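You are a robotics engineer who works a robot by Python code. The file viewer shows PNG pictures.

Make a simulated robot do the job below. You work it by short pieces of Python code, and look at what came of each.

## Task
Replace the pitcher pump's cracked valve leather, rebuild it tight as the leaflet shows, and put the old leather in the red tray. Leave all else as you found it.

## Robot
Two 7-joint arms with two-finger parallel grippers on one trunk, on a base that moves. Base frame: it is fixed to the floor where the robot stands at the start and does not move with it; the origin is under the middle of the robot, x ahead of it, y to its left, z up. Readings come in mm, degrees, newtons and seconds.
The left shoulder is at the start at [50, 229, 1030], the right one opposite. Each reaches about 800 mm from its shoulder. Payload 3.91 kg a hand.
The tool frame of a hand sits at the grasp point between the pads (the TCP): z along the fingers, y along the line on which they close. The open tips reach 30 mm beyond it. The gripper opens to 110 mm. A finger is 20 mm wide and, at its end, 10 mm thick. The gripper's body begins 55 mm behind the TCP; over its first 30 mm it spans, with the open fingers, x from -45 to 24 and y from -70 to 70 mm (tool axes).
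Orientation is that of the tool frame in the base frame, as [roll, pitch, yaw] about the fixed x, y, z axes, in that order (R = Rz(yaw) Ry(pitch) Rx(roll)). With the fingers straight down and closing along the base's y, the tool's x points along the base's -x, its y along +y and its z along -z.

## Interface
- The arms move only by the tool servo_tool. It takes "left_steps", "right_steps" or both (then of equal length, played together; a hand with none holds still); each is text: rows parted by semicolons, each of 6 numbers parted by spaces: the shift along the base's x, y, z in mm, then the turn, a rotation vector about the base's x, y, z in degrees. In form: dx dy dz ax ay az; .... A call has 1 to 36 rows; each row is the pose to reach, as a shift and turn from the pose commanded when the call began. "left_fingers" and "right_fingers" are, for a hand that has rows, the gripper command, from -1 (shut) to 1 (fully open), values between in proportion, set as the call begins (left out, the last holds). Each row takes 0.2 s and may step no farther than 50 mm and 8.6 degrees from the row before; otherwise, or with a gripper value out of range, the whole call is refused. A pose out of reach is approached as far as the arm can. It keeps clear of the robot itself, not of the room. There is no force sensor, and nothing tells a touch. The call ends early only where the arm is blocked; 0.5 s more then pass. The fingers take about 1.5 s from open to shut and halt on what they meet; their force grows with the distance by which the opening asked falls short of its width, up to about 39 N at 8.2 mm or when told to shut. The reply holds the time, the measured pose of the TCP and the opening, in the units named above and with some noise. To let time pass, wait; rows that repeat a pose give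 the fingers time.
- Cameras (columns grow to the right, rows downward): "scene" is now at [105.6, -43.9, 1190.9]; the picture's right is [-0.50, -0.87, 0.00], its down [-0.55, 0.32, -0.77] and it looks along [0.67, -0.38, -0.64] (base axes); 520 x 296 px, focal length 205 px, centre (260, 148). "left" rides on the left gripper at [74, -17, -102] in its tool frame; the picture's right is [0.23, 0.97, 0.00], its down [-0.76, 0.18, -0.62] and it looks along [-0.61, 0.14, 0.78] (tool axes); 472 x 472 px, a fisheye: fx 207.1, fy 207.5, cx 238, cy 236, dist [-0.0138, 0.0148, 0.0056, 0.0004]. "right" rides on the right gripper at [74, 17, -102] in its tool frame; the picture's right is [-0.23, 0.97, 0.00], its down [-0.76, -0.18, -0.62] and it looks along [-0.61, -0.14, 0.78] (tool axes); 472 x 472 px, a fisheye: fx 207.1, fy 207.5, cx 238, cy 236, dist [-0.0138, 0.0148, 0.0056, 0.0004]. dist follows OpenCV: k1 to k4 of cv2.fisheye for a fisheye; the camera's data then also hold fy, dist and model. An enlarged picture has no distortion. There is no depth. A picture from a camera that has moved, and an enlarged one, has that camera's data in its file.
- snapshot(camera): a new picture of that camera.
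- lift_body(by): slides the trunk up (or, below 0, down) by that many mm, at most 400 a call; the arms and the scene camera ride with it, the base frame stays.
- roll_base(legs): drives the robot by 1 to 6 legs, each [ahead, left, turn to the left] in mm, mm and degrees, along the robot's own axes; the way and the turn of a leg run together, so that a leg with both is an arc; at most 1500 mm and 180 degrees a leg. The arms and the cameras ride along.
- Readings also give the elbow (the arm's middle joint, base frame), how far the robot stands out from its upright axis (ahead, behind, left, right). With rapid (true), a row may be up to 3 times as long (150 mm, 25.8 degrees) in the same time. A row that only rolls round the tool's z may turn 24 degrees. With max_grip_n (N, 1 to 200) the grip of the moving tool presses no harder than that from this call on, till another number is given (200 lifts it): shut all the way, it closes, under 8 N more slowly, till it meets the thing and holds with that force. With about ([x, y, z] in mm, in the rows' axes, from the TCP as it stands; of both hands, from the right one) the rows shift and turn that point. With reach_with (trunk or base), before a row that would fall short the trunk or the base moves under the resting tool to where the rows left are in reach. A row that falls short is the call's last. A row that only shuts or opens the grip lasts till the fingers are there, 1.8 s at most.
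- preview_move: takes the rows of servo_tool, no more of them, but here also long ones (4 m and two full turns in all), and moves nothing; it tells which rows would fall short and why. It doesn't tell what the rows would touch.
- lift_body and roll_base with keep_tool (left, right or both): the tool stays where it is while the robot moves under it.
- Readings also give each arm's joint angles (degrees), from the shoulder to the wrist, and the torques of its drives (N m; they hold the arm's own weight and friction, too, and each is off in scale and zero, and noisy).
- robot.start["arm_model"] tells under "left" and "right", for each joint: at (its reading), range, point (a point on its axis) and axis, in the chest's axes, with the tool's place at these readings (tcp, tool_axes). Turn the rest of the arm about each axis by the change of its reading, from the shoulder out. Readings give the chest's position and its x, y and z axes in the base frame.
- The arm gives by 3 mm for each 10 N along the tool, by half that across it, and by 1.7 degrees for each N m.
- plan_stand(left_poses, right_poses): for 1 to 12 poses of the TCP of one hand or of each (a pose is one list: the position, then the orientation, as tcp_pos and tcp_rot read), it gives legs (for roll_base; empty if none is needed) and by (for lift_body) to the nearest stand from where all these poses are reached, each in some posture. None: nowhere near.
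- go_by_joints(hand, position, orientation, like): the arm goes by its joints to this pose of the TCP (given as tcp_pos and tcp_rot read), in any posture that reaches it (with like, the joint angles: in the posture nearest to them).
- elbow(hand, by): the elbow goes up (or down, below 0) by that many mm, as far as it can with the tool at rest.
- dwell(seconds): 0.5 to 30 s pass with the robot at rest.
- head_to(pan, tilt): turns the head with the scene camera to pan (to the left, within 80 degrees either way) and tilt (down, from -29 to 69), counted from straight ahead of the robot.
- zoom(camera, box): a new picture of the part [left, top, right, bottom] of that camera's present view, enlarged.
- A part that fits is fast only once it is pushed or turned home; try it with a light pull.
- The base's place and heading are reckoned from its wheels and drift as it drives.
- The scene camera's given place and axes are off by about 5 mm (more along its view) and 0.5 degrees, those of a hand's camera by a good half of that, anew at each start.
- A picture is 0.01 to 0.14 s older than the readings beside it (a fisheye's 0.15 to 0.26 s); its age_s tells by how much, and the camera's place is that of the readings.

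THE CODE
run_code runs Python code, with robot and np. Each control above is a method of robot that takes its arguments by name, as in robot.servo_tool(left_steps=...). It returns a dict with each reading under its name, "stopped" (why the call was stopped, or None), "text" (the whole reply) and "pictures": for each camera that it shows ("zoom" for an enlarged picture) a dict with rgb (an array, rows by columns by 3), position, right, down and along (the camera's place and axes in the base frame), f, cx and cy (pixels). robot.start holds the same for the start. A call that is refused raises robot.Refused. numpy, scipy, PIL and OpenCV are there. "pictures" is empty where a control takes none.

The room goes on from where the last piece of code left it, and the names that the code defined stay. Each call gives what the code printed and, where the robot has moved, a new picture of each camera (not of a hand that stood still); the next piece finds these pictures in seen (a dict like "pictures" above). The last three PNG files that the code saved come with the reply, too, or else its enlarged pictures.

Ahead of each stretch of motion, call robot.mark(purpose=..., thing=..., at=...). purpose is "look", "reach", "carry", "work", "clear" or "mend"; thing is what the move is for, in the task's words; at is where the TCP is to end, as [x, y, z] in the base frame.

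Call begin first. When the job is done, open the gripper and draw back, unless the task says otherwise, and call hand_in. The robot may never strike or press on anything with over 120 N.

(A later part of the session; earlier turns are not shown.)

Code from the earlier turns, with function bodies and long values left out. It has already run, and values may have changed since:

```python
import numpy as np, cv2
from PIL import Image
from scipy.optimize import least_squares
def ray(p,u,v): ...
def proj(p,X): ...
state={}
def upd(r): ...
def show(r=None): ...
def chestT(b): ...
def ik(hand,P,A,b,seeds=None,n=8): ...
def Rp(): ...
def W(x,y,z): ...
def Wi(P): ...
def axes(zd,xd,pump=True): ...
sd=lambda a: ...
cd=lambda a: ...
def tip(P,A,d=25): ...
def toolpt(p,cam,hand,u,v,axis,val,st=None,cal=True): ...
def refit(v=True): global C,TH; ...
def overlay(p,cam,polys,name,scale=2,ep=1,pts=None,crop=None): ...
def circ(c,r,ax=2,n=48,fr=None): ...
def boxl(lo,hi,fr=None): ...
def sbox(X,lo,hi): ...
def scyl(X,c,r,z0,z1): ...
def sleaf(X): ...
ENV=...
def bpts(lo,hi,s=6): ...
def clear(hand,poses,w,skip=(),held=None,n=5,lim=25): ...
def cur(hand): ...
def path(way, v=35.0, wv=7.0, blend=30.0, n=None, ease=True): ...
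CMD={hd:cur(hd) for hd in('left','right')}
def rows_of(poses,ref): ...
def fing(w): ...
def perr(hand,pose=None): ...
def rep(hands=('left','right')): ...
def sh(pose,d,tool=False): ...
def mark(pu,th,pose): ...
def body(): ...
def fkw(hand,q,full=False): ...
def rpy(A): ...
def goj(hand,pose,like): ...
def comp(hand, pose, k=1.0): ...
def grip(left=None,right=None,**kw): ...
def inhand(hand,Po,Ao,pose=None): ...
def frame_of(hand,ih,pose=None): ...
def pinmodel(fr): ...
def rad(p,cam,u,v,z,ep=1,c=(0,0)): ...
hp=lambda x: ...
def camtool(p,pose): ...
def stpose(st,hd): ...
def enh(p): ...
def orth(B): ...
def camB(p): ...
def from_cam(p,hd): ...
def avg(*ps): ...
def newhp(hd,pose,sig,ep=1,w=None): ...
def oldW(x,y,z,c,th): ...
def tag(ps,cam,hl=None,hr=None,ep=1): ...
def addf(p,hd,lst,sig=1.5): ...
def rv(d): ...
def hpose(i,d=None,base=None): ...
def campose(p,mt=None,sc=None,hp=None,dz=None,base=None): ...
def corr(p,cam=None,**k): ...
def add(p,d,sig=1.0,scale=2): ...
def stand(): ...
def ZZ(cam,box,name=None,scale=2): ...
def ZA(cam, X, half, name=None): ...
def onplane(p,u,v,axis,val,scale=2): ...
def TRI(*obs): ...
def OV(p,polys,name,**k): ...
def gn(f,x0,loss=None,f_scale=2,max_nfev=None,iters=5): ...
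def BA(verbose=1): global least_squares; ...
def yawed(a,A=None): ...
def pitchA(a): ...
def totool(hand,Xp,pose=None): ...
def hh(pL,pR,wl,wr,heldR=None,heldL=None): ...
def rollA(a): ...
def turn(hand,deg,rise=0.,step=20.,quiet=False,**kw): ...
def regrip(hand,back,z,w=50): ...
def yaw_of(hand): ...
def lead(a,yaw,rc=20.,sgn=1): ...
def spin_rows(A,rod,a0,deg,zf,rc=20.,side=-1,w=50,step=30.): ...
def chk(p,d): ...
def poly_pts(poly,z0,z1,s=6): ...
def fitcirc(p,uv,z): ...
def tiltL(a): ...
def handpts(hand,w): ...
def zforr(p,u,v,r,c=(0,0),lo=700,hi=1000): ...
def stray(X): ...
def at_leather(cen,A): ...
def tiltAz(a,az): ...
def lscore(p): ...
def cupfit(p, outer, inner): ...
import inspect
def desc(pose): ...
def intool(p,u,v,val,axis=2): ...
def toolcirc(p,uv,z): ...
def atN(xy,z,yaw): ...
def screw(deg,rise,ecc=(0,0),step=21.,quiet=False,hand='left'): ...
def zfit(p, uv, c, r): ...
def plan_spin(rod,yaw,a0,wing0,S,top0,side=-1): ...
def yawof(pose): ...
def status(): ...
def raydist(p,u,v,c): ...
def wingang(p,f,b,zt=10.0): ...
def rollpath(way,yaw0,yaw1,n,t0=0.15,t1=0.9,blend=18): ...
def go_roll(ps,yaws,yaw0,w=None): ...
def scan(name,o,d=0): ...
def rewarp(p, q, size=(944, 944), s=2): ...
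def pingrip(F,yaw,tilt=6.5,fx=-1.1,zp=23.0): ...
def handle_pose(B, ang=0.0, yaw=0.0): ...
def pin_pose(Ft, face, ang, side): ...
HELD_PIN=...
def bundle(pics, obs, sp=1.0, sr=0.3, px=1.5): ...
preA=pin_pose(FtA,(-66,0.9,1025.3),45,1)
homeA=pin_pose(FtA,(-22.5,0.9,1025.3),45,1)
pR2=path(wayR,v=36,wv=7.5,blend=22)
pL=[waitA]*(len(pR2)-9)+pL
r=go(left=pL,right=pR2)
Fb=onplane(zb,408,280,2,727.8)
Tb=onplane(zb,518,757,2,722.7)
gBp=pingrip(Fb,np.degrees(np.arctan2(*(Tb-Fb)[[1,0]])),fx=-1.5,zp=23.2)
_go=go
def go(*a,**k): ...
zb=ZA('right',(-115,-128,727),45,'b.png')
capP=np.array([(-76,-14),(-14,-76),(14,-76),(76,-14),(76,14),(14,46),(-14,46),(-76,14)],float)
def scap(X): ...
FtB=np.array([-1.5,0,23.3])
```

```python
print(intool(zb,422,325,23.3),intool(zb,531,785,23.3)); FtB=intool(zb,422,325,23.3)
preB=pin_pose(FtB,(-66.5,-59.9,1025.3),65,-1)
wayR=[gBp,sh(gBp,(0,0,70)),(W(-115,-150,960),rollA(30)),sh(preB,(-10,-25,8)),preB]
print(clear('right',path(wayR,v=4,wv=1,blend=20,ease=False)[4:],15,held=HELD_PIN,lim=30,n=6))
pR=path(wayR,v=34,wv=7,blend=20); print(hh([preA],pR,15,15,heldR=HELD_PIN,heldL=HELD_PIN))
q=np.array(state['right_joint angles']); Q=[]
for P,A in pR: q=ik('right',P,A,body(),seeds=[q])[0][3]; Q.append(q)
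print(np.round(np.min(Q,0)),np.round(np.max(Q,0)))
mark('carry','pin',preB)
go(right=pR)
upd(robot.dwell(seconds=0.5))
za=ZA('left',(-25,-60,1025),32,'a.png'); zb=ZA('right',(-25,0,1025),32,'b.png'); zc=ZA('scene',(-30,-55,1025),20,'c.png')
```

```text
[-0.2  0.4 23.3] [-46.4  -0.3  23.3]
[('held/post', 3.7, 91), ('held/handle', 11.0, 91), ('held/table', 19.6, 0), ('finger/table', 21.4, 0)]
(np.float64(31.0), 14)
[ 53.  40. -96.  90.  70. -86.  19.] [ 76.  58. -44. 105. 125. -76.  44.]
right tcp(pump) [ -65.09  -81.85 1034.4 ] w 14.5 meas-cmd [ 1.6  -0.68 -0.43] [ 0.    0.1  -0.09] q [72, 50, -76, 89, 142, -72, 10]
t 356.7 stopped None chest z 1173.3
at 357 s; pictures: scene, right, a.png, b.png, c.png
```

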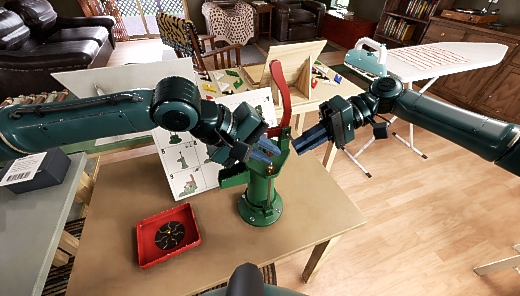

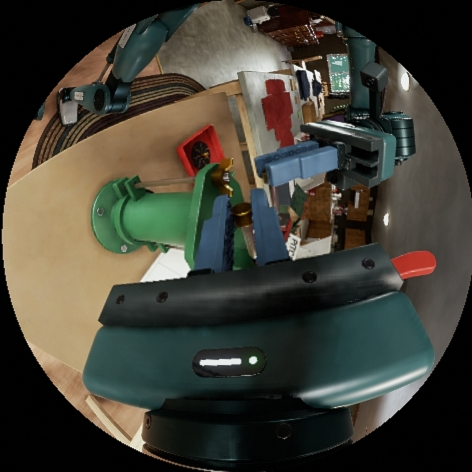

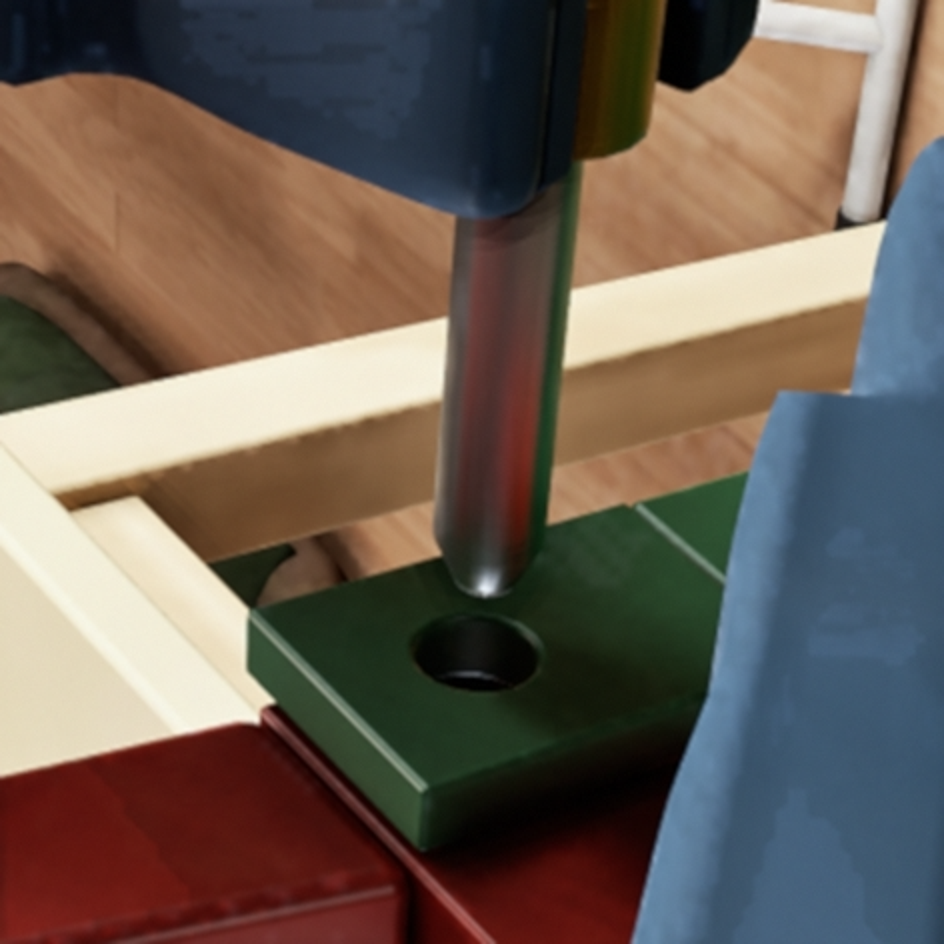

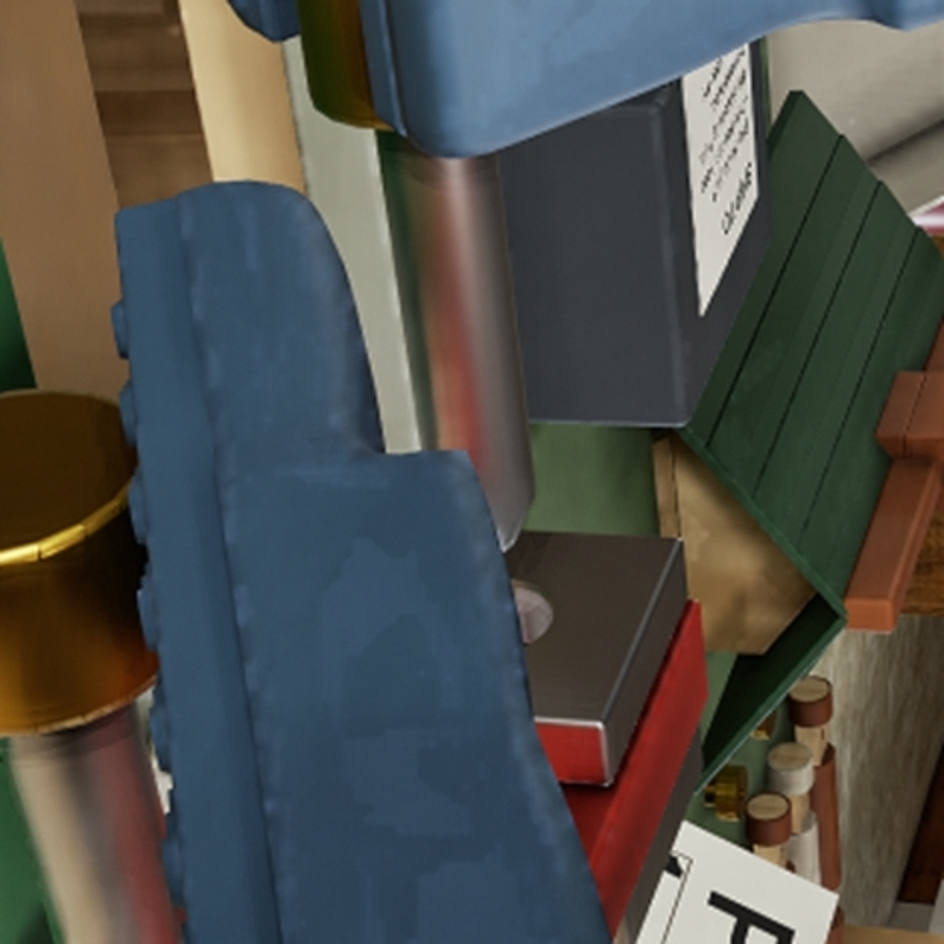

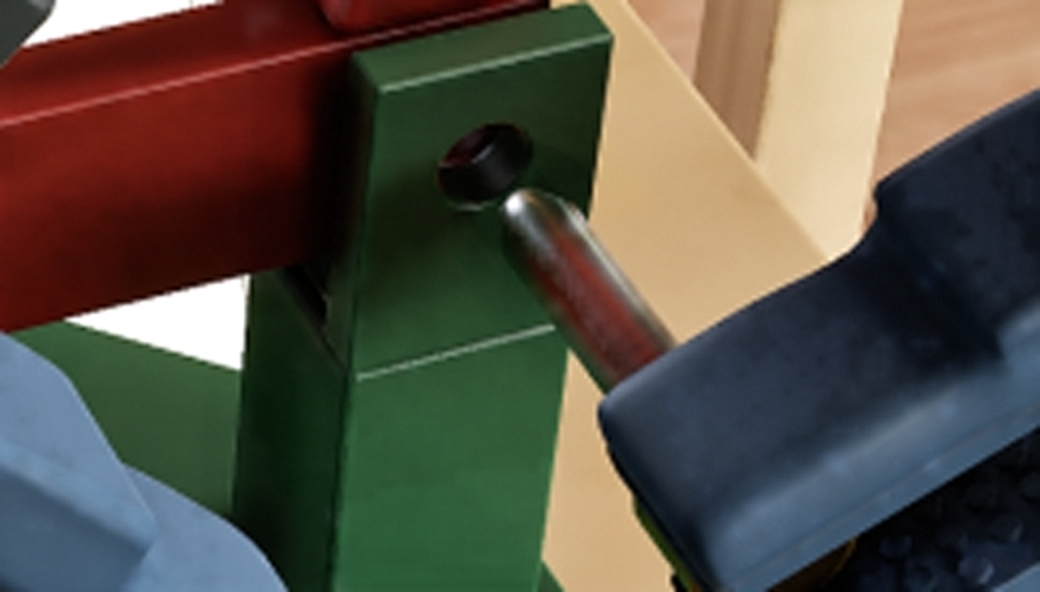

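```python
def rayp(p,u,v):
    o,d=ray(campose(p),(u+.5)/2-.5,(v+.5)/2-.5); return Wi(o),Rp().T@d/np.linalg.norm(d)
def fitpin(views,hole,r=4.0,fixslope=None):
    # views: (picture, outline pixels, [(pixel, known point)] to null that camera's offset)
    R=[]
    for p,uv,ref in views:
        sft=np.zeros(3)
        for (u,v),X in ref:
            o,d=rayp(p,u,v); e=(np.array(X)-o); sft+=(e-d*(e@d))/len(ref)
        print('  cam',p['cam'],'offset',sft.round(2))
        R+=[(rayp(p,u,v)[0]+sft,rayp(p,u,v)[1]) for u,v in uv]
    def f(x):
        a=np.array([-11.5,x[0],x[1]]); u=np.array([1,x[2],x[3]]); u/=np.linalg.norm(u); out=[]
        for o,d in R:
            n=np.cross(u,d); out.append(abs((o-a)@n)/np.linalg.norm(n)-x[4])
        return np.r_[out,0.3*(x[4]-r),x[2]*1,x[3]*1]
    s=least_squares(f,[hole[1],hole[2],0,0,r]); x=s.x
    print('  axis at the face: dy %.2f dz %.2f; slopes (deg) y %.2f z %.2f; r %.2f; rms %.2f'%(x[0]-hole[1],x[1]-hole[2],np.degrees(x[2]),np.degrees(x[3]),x[4],np.sqrt(np.mean(s.fun[:-3]**2))))
    return x
HB=(-11.3,-59.9,1025.4); HA=(-11.6,1.0,1025.3)
xB=fitpin([(za,[(456,220),(445,380),(435,535),(581,170),(565,350),(545,535)],[((477,652),HB)]),
           (zc,[(503,247),(560,322),(609,386),(581,212),(630,280),(673,343)],[((485,166),HB)])],HB)
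zl=ZA('left',(-22,0,1025),28,'a.png')
print('clevis corners from right',onplane(zb,683,541,0,-11.6),onplane(zb,604,722,0,-11.6))
```

```text
cam left offset [-0.1  0.1 -0.2]
  cam scene offset [0.1 0.1 0.1]
  axis at the face: dy -1.98 dz -1.71; slopes (deg) y -0.31 z -0.55; r 3.75; rms 0.20
clevis corners from right [ -11.6   14.7 1038.1] [ -11.6   -8.5 1038. ]
at 357 s; pictures: a.png
```

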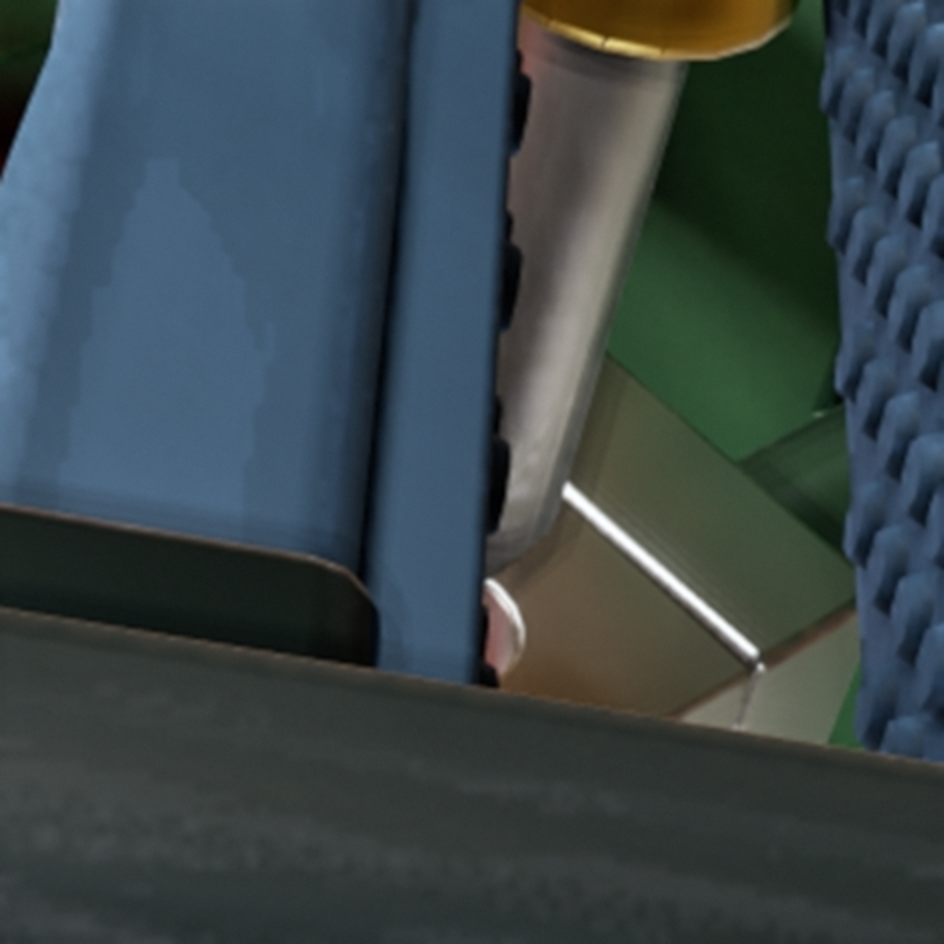

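```python
def holefit(p,uv,x0,r,c0):
    X=np.array([onplane(p,u,v,0,x0)[1:] for u,v in uv])
    s=least_squares(lambda c:np.r_[np.hypot(*(X-c).T)-r,0.05*(c-np.array(c0))],c0); return np.r_[x0,s.x]
def pix(p,X): return tuple((proj(campose(p),W(*X))+.5)*2-.5)
hl=holefit(zl,[(490,579),(512,597),(526,630),(519,657),(503,678)],-11.6,5.2,HA[1:]); print('hole A by left',hl,'corner',onplane(zl,761,667,0,-11.6))
print('hole B radius check',[round(float(np.linalg.norm(onplane(za,u,v,0,-11.3)-onplane(za,477,652,0,-11.3))),2) for u,v in[(410,648),(544,657),(477,612),(477,692)]])
refR=[((683,541),(-11.6,12.8,1037.3)),((604,722),(-11.6,-10.7,1037.3))]
print('A:')
xA=fitpin([(zb,[(378,150),(400,300),(420,445),(498,160),(517,330),(535,490)],refR),
           (zl,[(686,65),(645,220),(608,355),(561,515)],[(pix(zl,hl),HA)])],HA,r=3.8)
zr=ZA('right',(-22,-60,1025),28,'b.png')
```

```text
hole A by left [ -11.6    0.8 1026. ] corner [ -11.6   12.9 1012.7]
hole B radius check [4.81, 4.88, 5.03, 4.85]
A:
  cam right offset [ 0.8 -1.  -1.1]
  cam left offset [-0.2  0.3 -0.5]
  axis at the face: dy 1.58 dz -0.08; slopes (deg) y 0.79 z -0.68; r 3.98; rms 0.04
at 357 s; pictures: b.png
```

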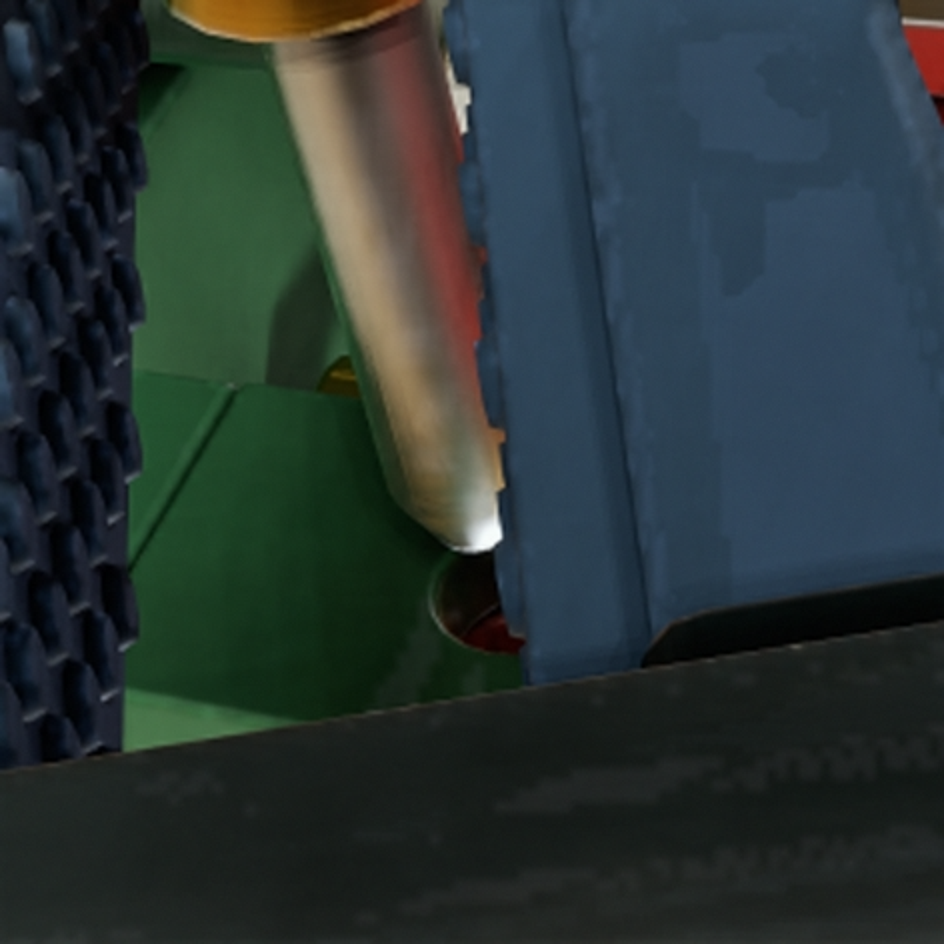

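```python
hr=holefit(zr,[(452,556),(433,585),(432,612),(450,640),(490,654),(520,652)],-11.3,4.9,HB[1:]); print('hole B by right',hr)
xB=fitpin([(za,[(456,220),(445,380),(435,535),(581,170),(565,350),(545,535)],[((477,652),HB)]),
           (zc,[(503,247),(560,322),(609,386),(581,212),(630,280),(673,343)],[((485,166),HB)]),
           (zr,[(272,55),(320,225),(360,385),(391,495),(438,25)],[(pix(zr,hr),HB)])],HB,r=3.95)
hl=holefit(zl,[(490,579),(512,597),(526,630),(519,657),(503,678)],-11.6,4.9,HA[1:]); print('hole A by left',hl)
xA=fitpin([(zb,[(378,150),(400,300),(420,445),(498,160),(517,330),(535,490)],refR),
           (zl,[(686,65),(645,220),(608,355),(561,515)],[(pix(zl,hl),HA)])],HA,r=3.95)
def pinm(x,xf): 
    fr=lambda v:W(xf+v[0],x[0]+(xf+v[0]+11.5)*x[2]+v[1],x[1]+(xf+v[0]+11.5)*x[3]+v[2]); return pinmodel(fr)
print('tips',onplane(za,484,590,1,xB[0]),onplane(zb,500,550,1,xA[0]),'head inner faces',onplane(za,648,135,1,xB[0]),onplane(zb,315,112,1,xA[0]))
```

```text
hole B by right [ -11.3  -58.8 1026.2]
  cam left offset [-0.1  0.1 -0.2]
  cam scene offset [0.1 0.1 0.1]
  cam right offset [ 0.2 -0.8 -0.9]
  axis at the face: dy -1.60 dz -1.22; slopes (deg) y -0.48 z -0.53; r 3.75; rms 0.21
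hole A by left [ -11.6    1.  1025.7]
  cam right offset [ 0.8 -1.  -1.1]
  cam left offset [-0.2  0.1 -0.3]
  axis at the face: dy 1.26 dz 0.04; slopes (deg) y 0.78 z -0.69; r 3.97; rms 0.04
tips [ -15.5  -61.5 1024.4] [ -18.7    2.3 1027.8] head inner faces [ -50.8  -61.5 1014.3] [ -55.1    2.3 1018.6]
at 357 s; pictures: none, as the robot has not moved
```

```python
b0=sh(preB,(0,1.45,1.1))
mark('work','pin',sh(b0,(43.5,0,0)))
e0=perr('right'); tq0=np.array(state['right_joint torques'])
go(right=[sh(preB,(1,0.9,0.7))]+[sh(b0,(x,0,0)) for x in (3,6,10,14,18)])
e=perr('right'); print('dtq',np.round(np.array(state['right_joint torques'])-tq0,2))
if e[0][0]>-1.0 and np.abs(e[1]).max()<0.6:
    go(right=[sh(b0,(x,0,0)) for x in (22,27,32,37,40.5,42.5)])
    print('dtq',np.round(np.array(state['right_joint torques'])-tq0,2))
upd(robot.dwell(seconds=0.5))
za=ZA('left',(-10,-60,1025),32,'a.png'); zc=ZA('scene',(-10,-60,1025),16,'c.png')
```

```text
right tcp(pump) [ -47.51  -79.82 1033.9 ] w 14.5 meas-cmd [ 1.19 -0.11 -2.03] [ 0.    0.2  -0.09] q [73, 47, -75, 85, 142, -74, 10]
t 358.6 stopped None chest z 1173.3
dtq [ 0.9 -0.4  0.2  0.2 -0.   0.1  0. ]
right tcp(pump) [ -23.46  -80.31 1035.8 ] w 14.5 meas-cmd [ 0.74 -0.59 -0.13] [ 0.    0.1  -0.09] q [75, 42, -76, 78, 142, -76, 8]
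t 360.1 stopped None chest z 1173.1
dtq [ 1.3 -1.7  0.8  0.   0.2  0.2 -0. ]
at 361 s; pictures: scene, right, a.png, c.png
```

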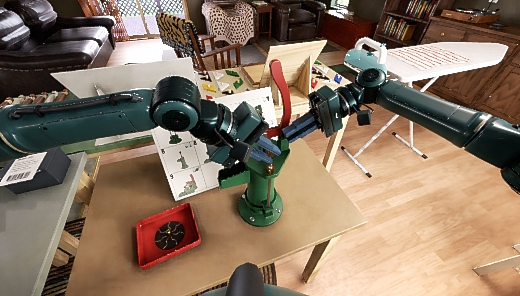

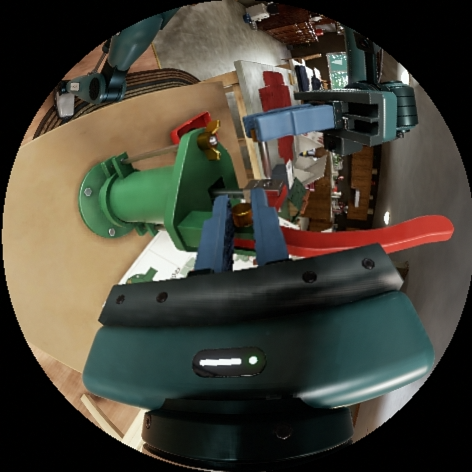

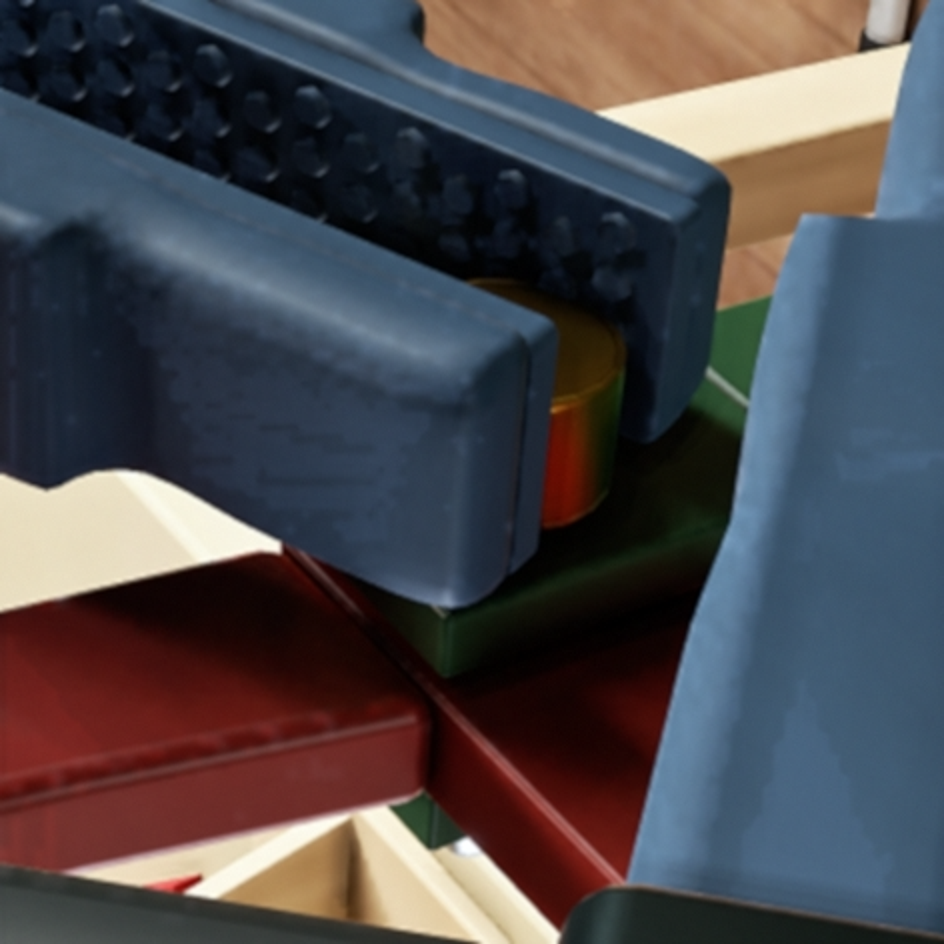

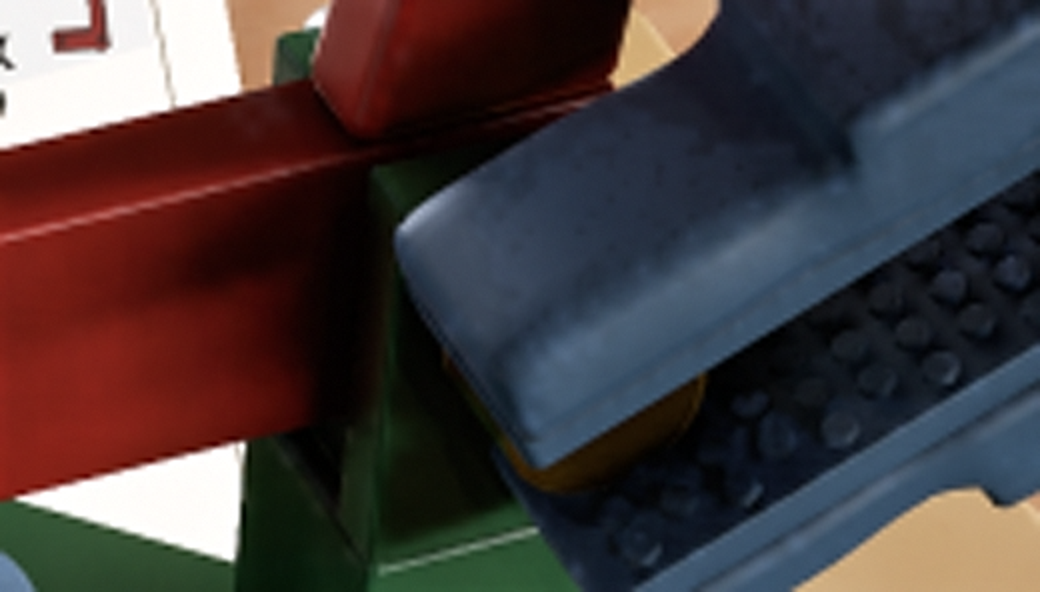

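```python
def rd(hand,tag_):
    print(tag_,'x meas %.2f cmd %.2f'%(Wi(cur(hand)[0])[0],Wi(CMD[hand][0])[0]),'rot',np.round(perr(hand)[1],1),'w',state[hand+'_width'],'tq',np.round(state[hand+'_joint torques'],1).tolist())
rd('right','before')
go(right=[sh(b0,(x,0,0)) for x in (44,45.5,46.5)],quiet=True); rd('right','press')
upd(robot.dwell(seconds=0.5)); rd('right','press')
za=ZA('left',(-10,-60,1025),20,'a.png')
```

```text
before x meas -23.36 cmd -24.19 rot [ 0.   0.1 -0.1] w 14.5 tq [14.0, 0.7, 7.2, 1.2, 1.2, 0.2, -0.1]
press x meas -21.39 cmd -20.19 rot [0.1 0.3 0.1] w 14.5 tq [15.2, 0.2, 7.5, -0.6, 0.9, 1.0, -0.2]
press x meas -21.39 cmd -20.19 rot [0.1 0.3 0.1] w 14.5 tq [15.1, 0.3, 7.6, -0.3, 0.9, 1.1, -0.1]
at 362 s; pictures: scene, a.png
```

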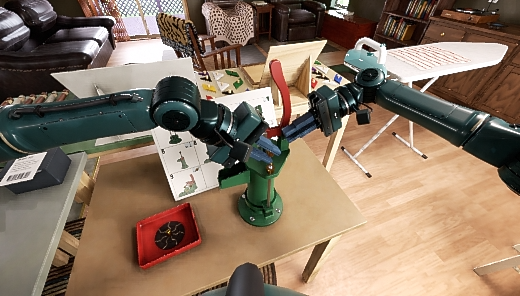

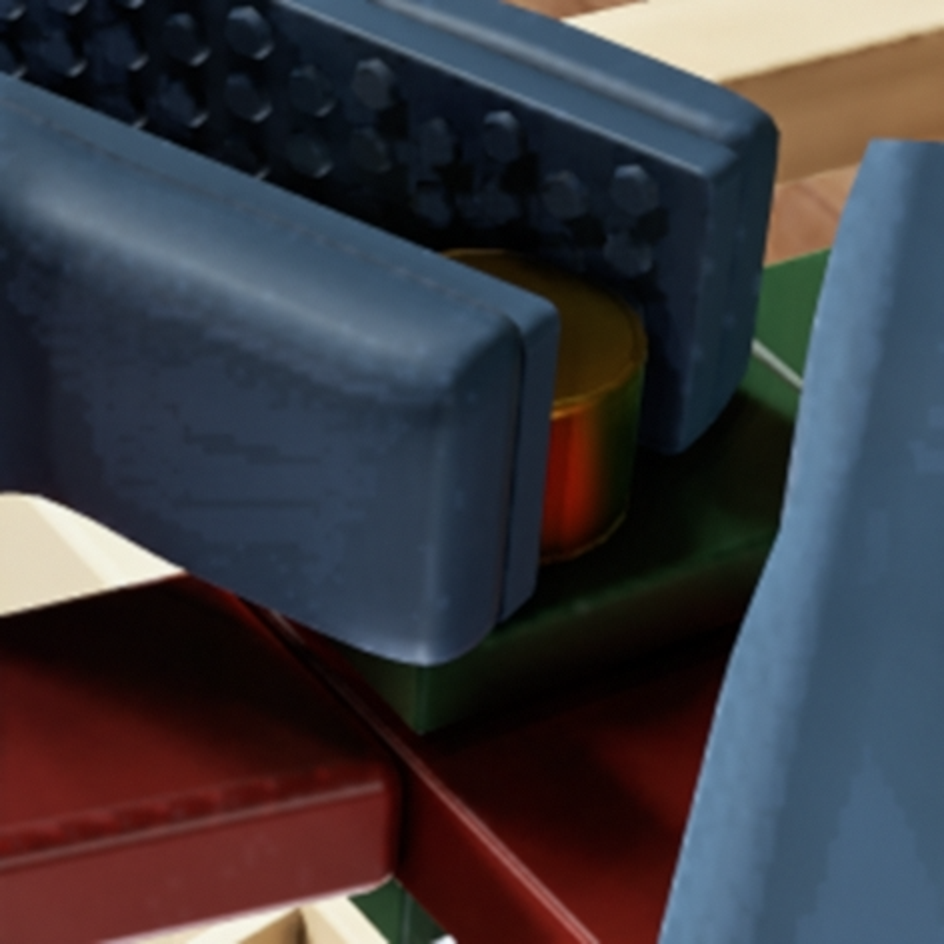

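```python
def headx(p,uv,ax,r=8.0):
    # x of a rim (radius r about the axis ax=(y,z)) from pixels on it
    s=least_squares(lambda x:[np.hypot(*(onplane(p,u,v,0,x[0])[1:]-np.array(ax)))-r for u,v in uv],[-22.]); return round(float(s.x[0]),2),np.round(s.fun,2)
print('face rim',headx(za,[(480,249),(560,412),(600,398),(638,375),(647,345)],HB[1:]))
go(right=[sh(b0,(x,0,0)) for x in (48,49.5)],quiet=True); rd('right','press')
upd(robot.dwell(seconds=0.5)); z_p=ZA('left',(-10,-60,1025),20,'a.png')
go(right=[sh(b0,(x,0,0)) for x in (46,43,42)],quiet=True); rd('right','pull')
upd(robot.dwell(seconds=0.5)); z_q=ZA('left',(-10,-60,1025),20,'b.png')
```

```text
face rim (-21.38, array([ 0.1,  0.1, -0.1,  0.1, -0. ]))
press x meas -21.18 cmd -17.19 rot [-0.   0.5  0.5] w 14.6 tq [16.2, -0.2, 8.4, -2.1, 0.7, 2.6, -0.1]
pull x meas -22.18 cmd -24.69 rot [ 0.   0.3 -0.1] w 14.5 tq [13.6, 1.2, 7.0, 1.1, 1.1, 0.0, -0.0]
at 364 s; pictures: scene, a.png, b.png
```

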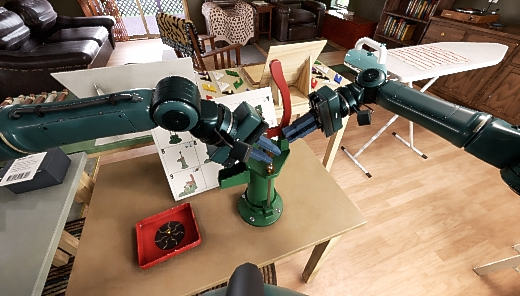

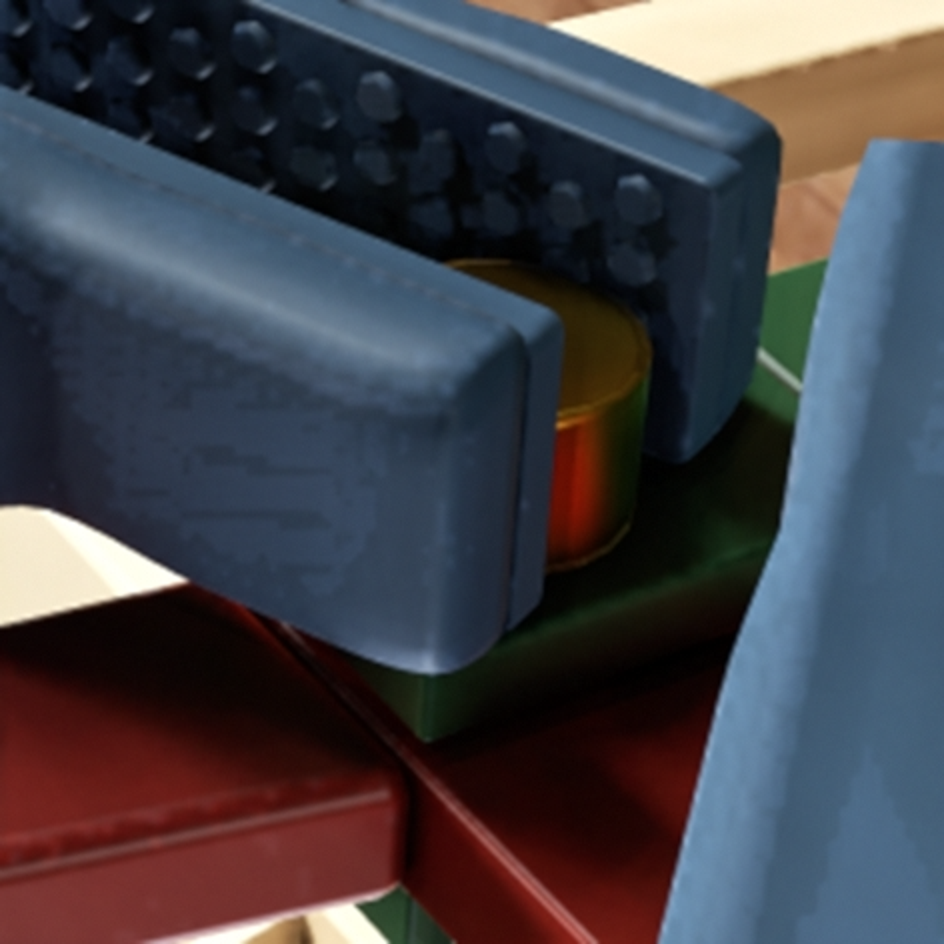

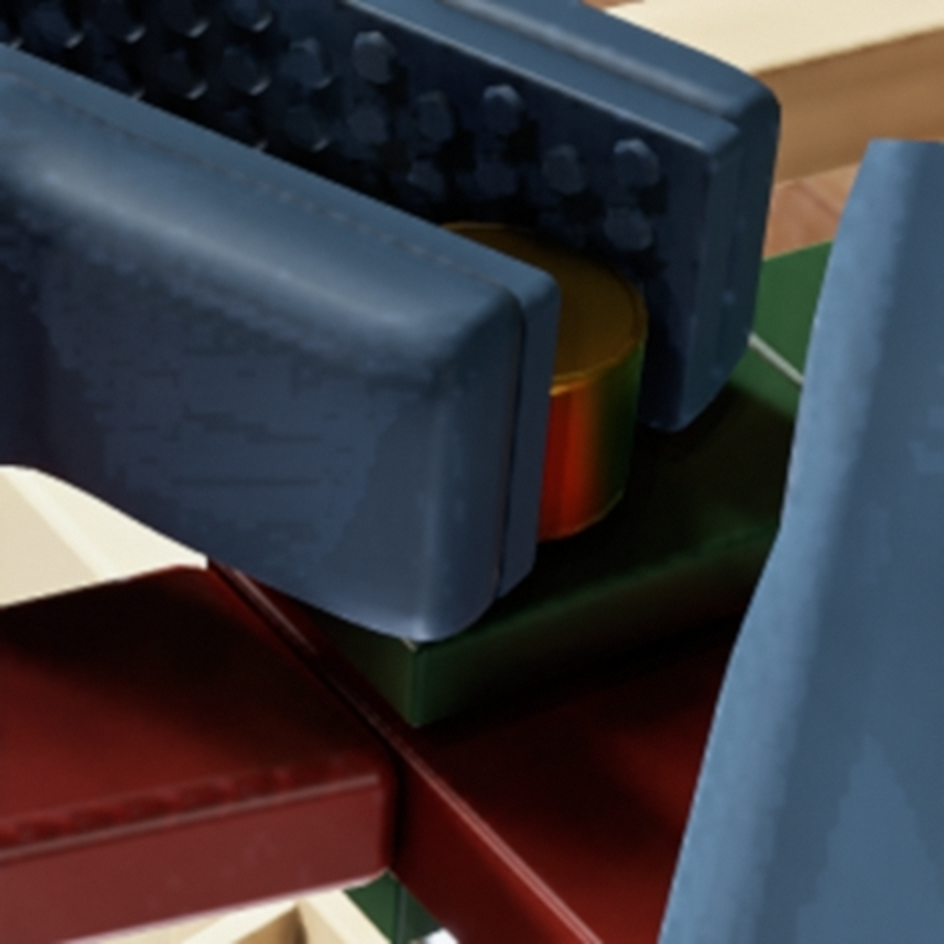

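```python
z32=ZA('left',(-10,-60,1025),32,'a.png')
print('before press: head',headx(z32,[(480,280),(553,410),(590,396),(620,374),(626,357)],HB[1:]),'post corner',onplane(z32,446,677,1,-48.3))
print('press 1: head',headx(za,[(480,249),(560,412),(600,398),(638,375),(647,345)],HB[1:]),'post corner',onplane(za,424,731,1,-48.3))
print('press 2: head',headx(z_p,[(485,259),(562,423),(604,408),(642,385),(652,355)],HB[1:]),'post corner',onplane(z_p,430,741,1,-48.3))
print('pull: head',headx(z_q,[(480,223),(555,390),(598,375),(637,350),(647,320)],HB[1:]),'post corner',onplane(z_q,417,723,1,-48.3))
for i in range(3):
    upd(robot.dwell(seconds=0.5)); rd('right','rest')
```

```text
before press: head (-23.26, array([ 0.1,  0.3, -0.2, -0.2, -0.2])) post corner [  -5.5  -48.3 1037.3]
press 1: head (-21.38, array([ 0.1,  0.1, -0.1,  0.1, -0. ])) post corner [  -5.   -48.3 1036.8]
press 2: head (-20.61, array([ 0.2,  0.1, -0. ,  0.4,  0.3])) post corner [  -4.1  -48.3 1036.4]
pull: head (-23.09, array([ 0.2,  0.3, -0.1, -0.1, -0.2])) post corner [  -5.8  -48.3 1037.3]
rest x meas -22.59 cmd -24.69 rot [ 0.   0.3 -0.1] w 14.5 tq [14.0, 0.8, 6.7, 0.5, 1.0, 0.0, -0.1]
rest x meas -22.59 cmd -24.69 rot [ 0.   0.3 -0.1] w 14.5 tq [14.0, 1.0, 6.8, 0.6, 1.0, 0.0, -0.1]
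rest x meas -22.59 cmd -24.69 rot [ 0.   0.3 -0.1] w 14.5 tq [14.0, 0.8, 6.9, 0.6, 1.0, 0.0, -0.1]
at 366 s; pictures: scene, a.png
```

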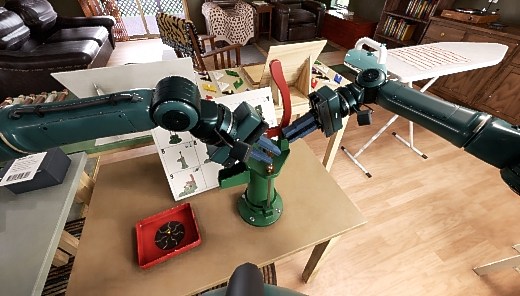

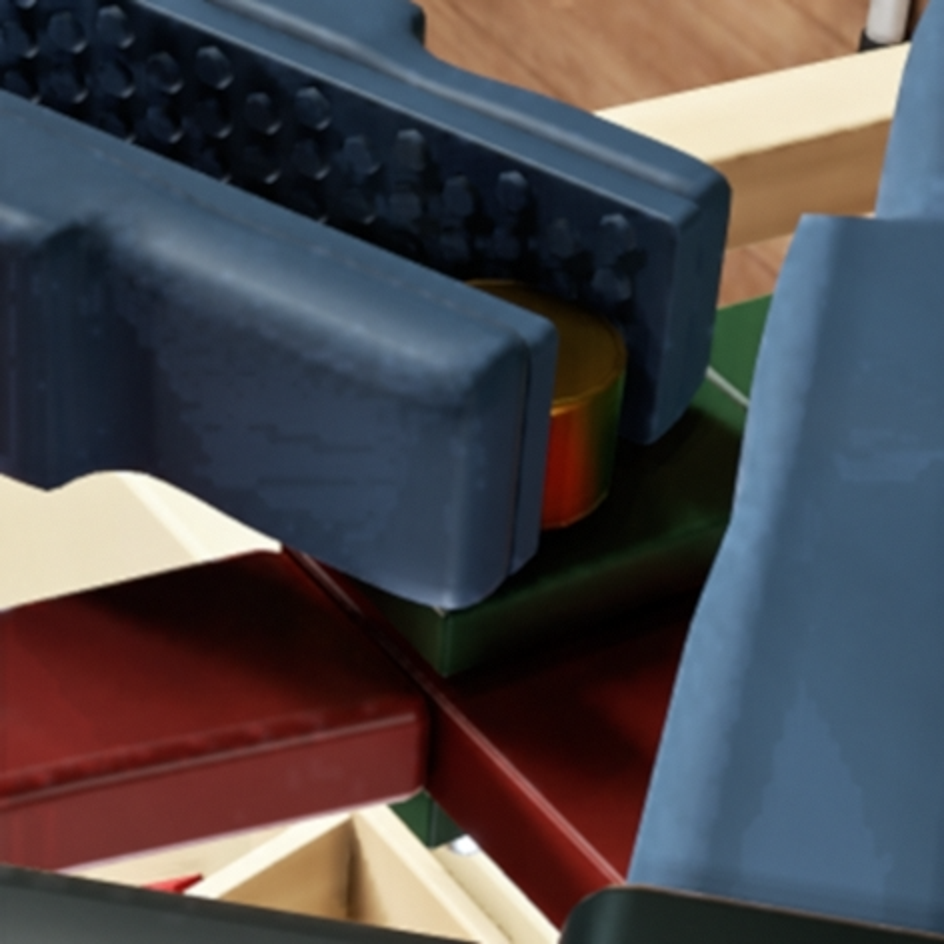

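```python
go(right=[sh(b0,(x,0,0)) for x in (41,40.3)],quiet=True); rd('right','pull')
upd(robot.dwell(seconds=0.5)); rd('right','pull'); z_q=ZA('left',(-10,-60,1025),20,'b.png')
```

```text
pull x meas -24.35 cmd -26.39 rot [ 0.   0.3 -0.1] w 14.5 tq [13.6, 1.2, 7.2, 1.0, 1.1, 0.1, -0.1]
pull x meas -24.45 cmd -26.39 rot [ 0.   0.3 -0.1] w 14.5 tq [13.7, 0.6, 7.0, 0.8, 1.1, -0.0, -0.1]
at 367 s; pictures: scene, b.png
```

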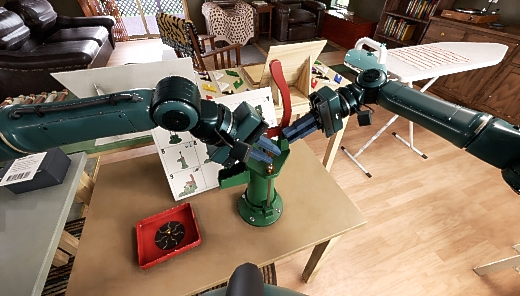

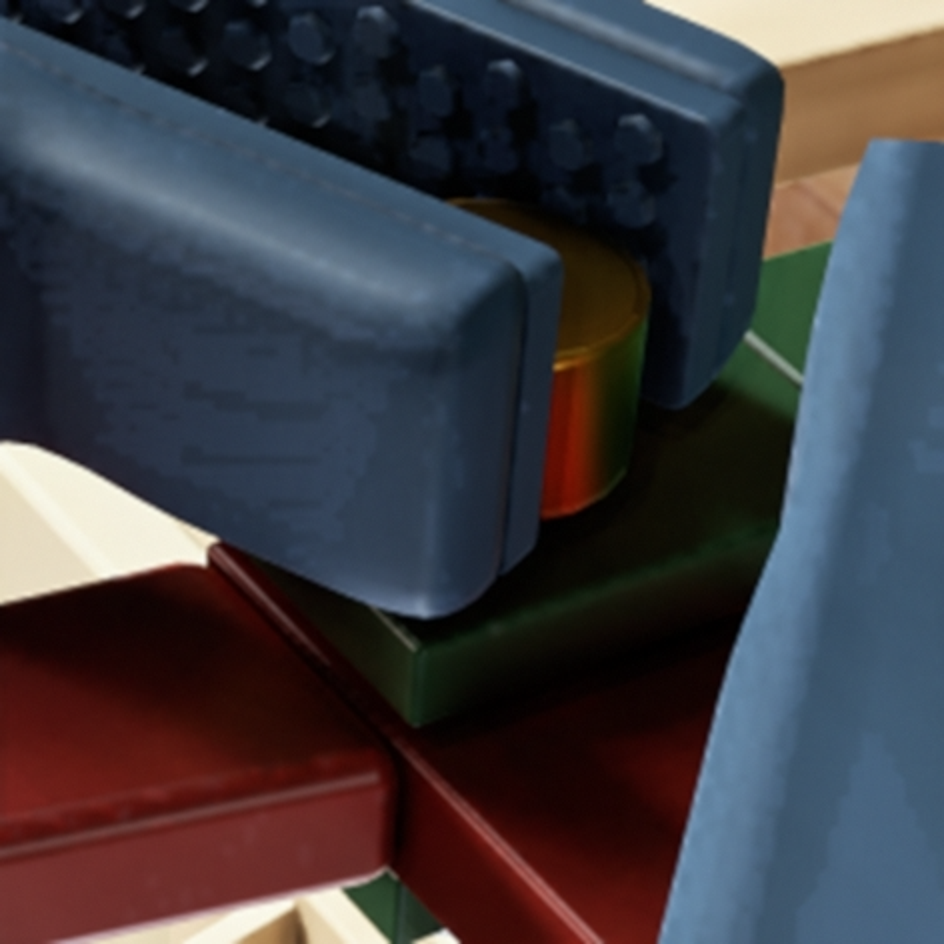

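```python
a0=sh(preA,(0,-1.3,-0.25))
mark('work','pin',sh(a0,(44,0,0)))
rd('left','start')
go(left=[sh(preA,(1.5,-0.8,-0.15))]+[sh(a0,(x,0,0)) for x in (4,7,11,15,19)],quiet=True); rd('left','part way')
e=perr('left')
if e[0][0]>-2.2 and np.abs(e[1]).max()<0.6:
    go(left=[sh(a0,(x,0,0)) for x in (23,28,33,38,41,42.5)],quiet=True); rd('left','near home')
upd(robot.dwell(seconds=0.5)); rd('left','rest')
zr=ZA('right',(-12,0,1025),32,'b.png'); zl=ZA('left',(-14,0,1022),36,'a.png'); zc=ZA('scene',(0,-30,1025),30,'c.png')
```

```text
start x meas -68.32 cmd -67.65 rot [-0.1  0.2 -0.1] w 14.6 tq [11.5, -1.0, 6.2, 0.3, -0.1, 0.8, 0.0]
part way x meas -48.61 cmd -48.65 rot [-0.1  0.2 -0.1] w 14.6 tq [12.6, -1.4, 6.4, -0.1, -0.2, 0.6, 0.1]
near home x meas -24.87 cmd -25.15 rot [-0.3  0.2 -0.2] w 14.6 tq [12.0, -0.8, 6.3, -0.1, -0.1, 0.5, 0.1]
rest x meas -24.87 cmd -25.15 rot [-0.2  0.2  0. ] w 14.6 tq [12.4, -0.3, 6.2, 0.2, 0.0, 0.4, 0.1]
at 371 s; pictures: scene, left, b.png, a.png, c.png
```

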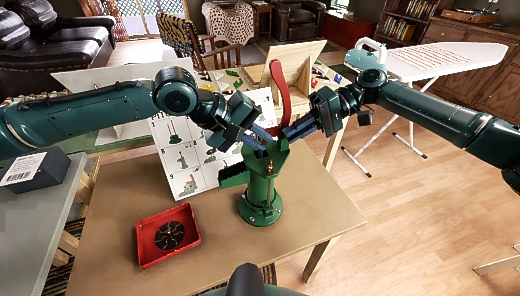

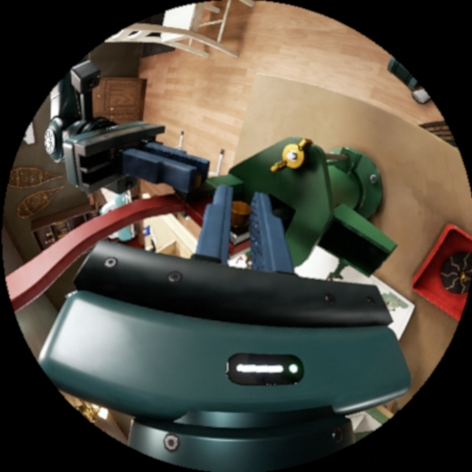

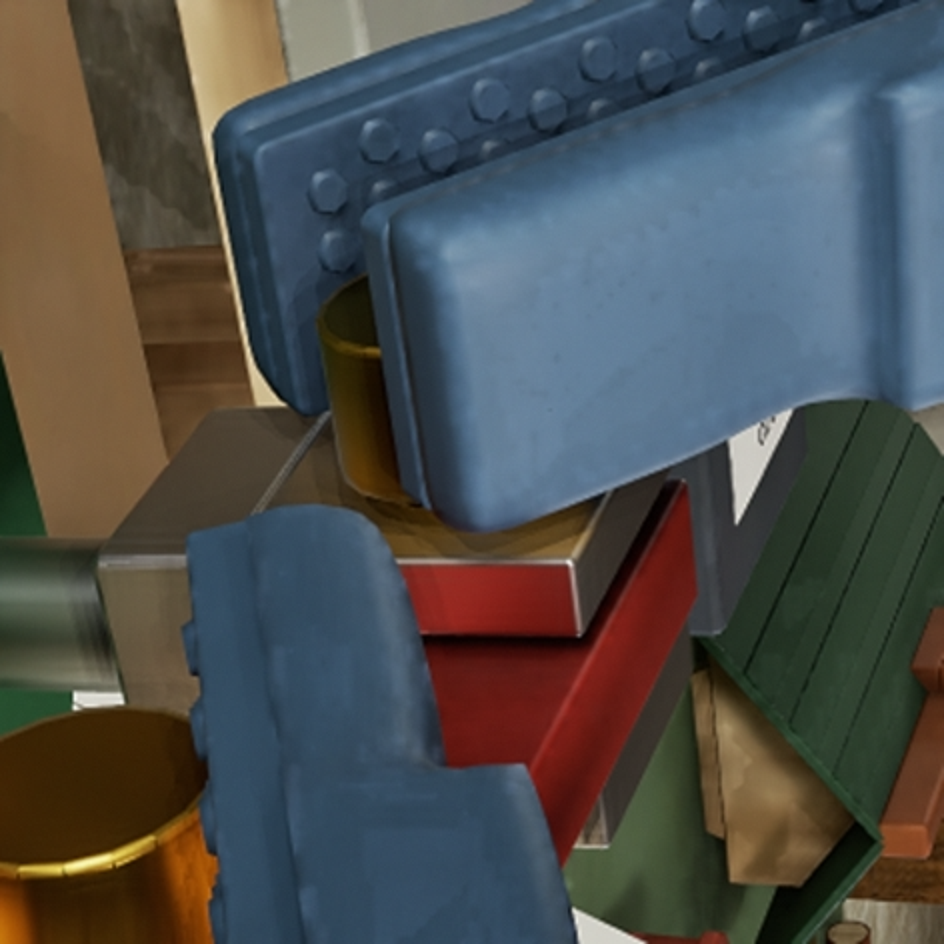

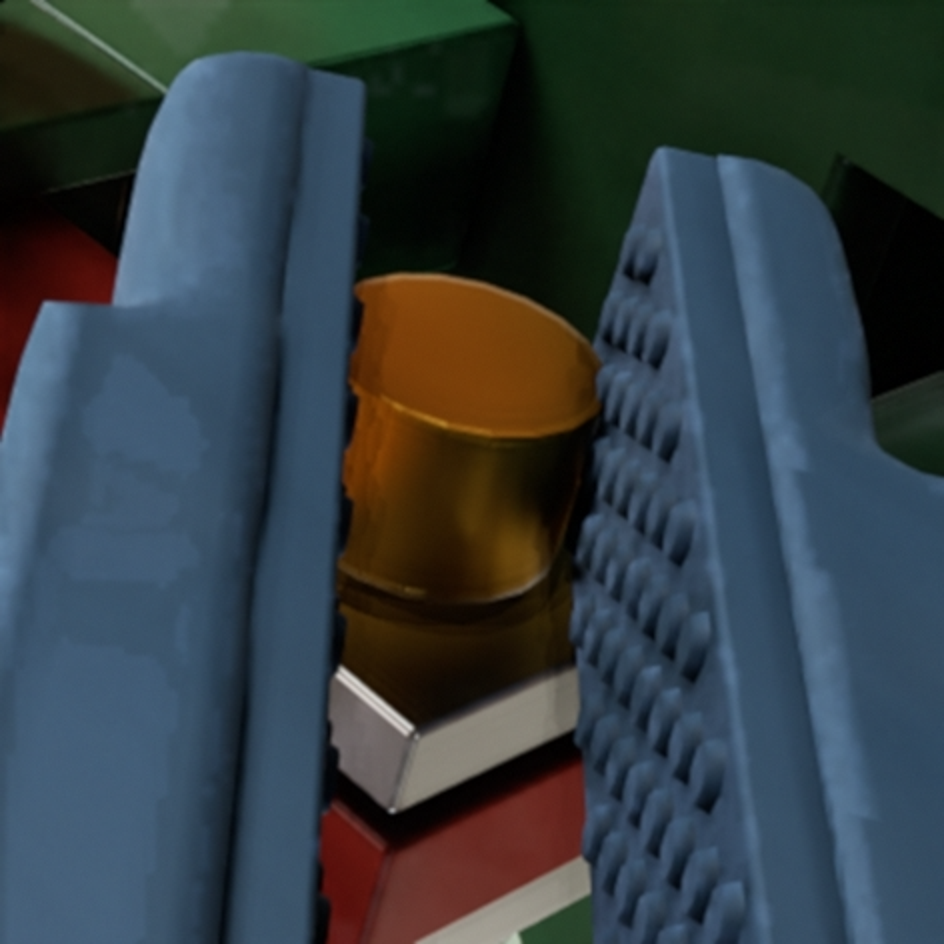

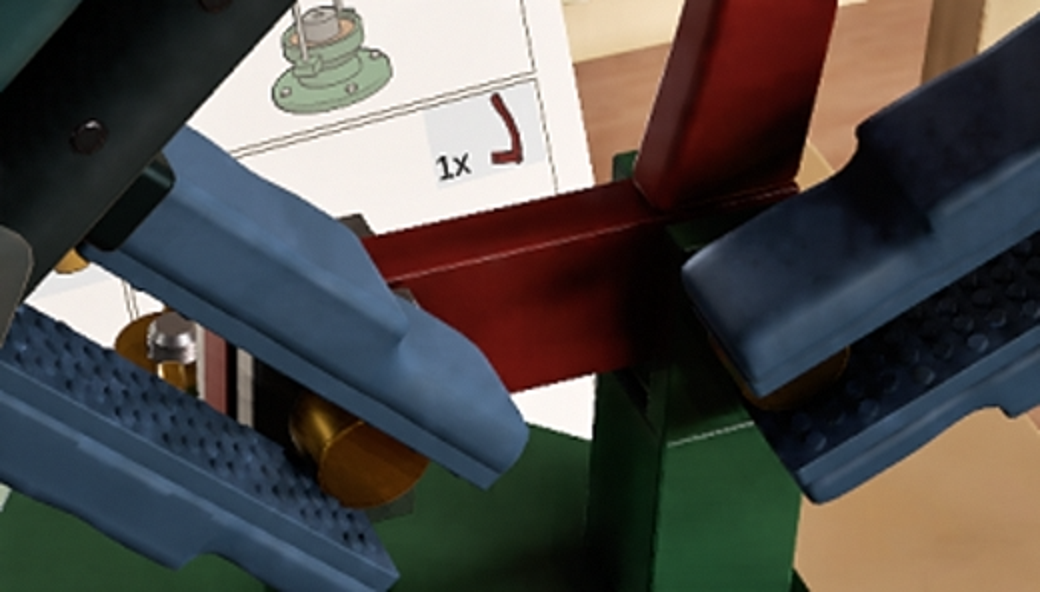

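```python
def corner_track(p,ref,box):
    # shift (px at 1x) of the patch box of ref in p
    g=lambda q:cv2.cvtColor(q['rgb'],cv2.COLOR_RGB2GRAY).astype(np.float32)
    T=g(ref)[box[1]:box[3],box[0]:box[2]]; I=g(p); r=cv2.matchTemplate(I,T,cv2.TM_CCOEFF_NORMED); _,m,_,(x,y)=cv2.minMaxLoc(r)
    return x-box[0],y-box[1],round(m,2)
BOXL=[205,190,277,262]
def lz(name=None): return ZZ('left',BOXL,name)
ref=lz('a.png'); pics_=[ref]
for xs in [(44,45.5),(47.5,49.5)]:
    go(left=[sh(a0,(x,0,0)) for x in xs],quiet=True); upd(robot.dwell(seconds=0.5)); rd('left','press %.1f'%xs[-1]); pics_.append(lz())
Image.fromarray(np.hstack([p['rgb'] for p in pics_])).save('a.png')
zr=ZA('right',(-12,0,1025),32,'b.png')
```

```text
press 45.5 x meas -24.20 cmd -22.15 rot [-0.1  0.1 -0.1] w 14.6 tq [13.0, -0.8, 6.8, 0.2, 0.0, 0.7, 0.1]
press 49.5 x meas -19.95 cmd -18.15 rot [-0.1  0.4 -0.3] w 14.6 tq [13.5, 1.2, 7.0, -1.6, -0.6, 0.7, 0.1]
at 373 s; pictures: scene, left, a.png, b.png
```

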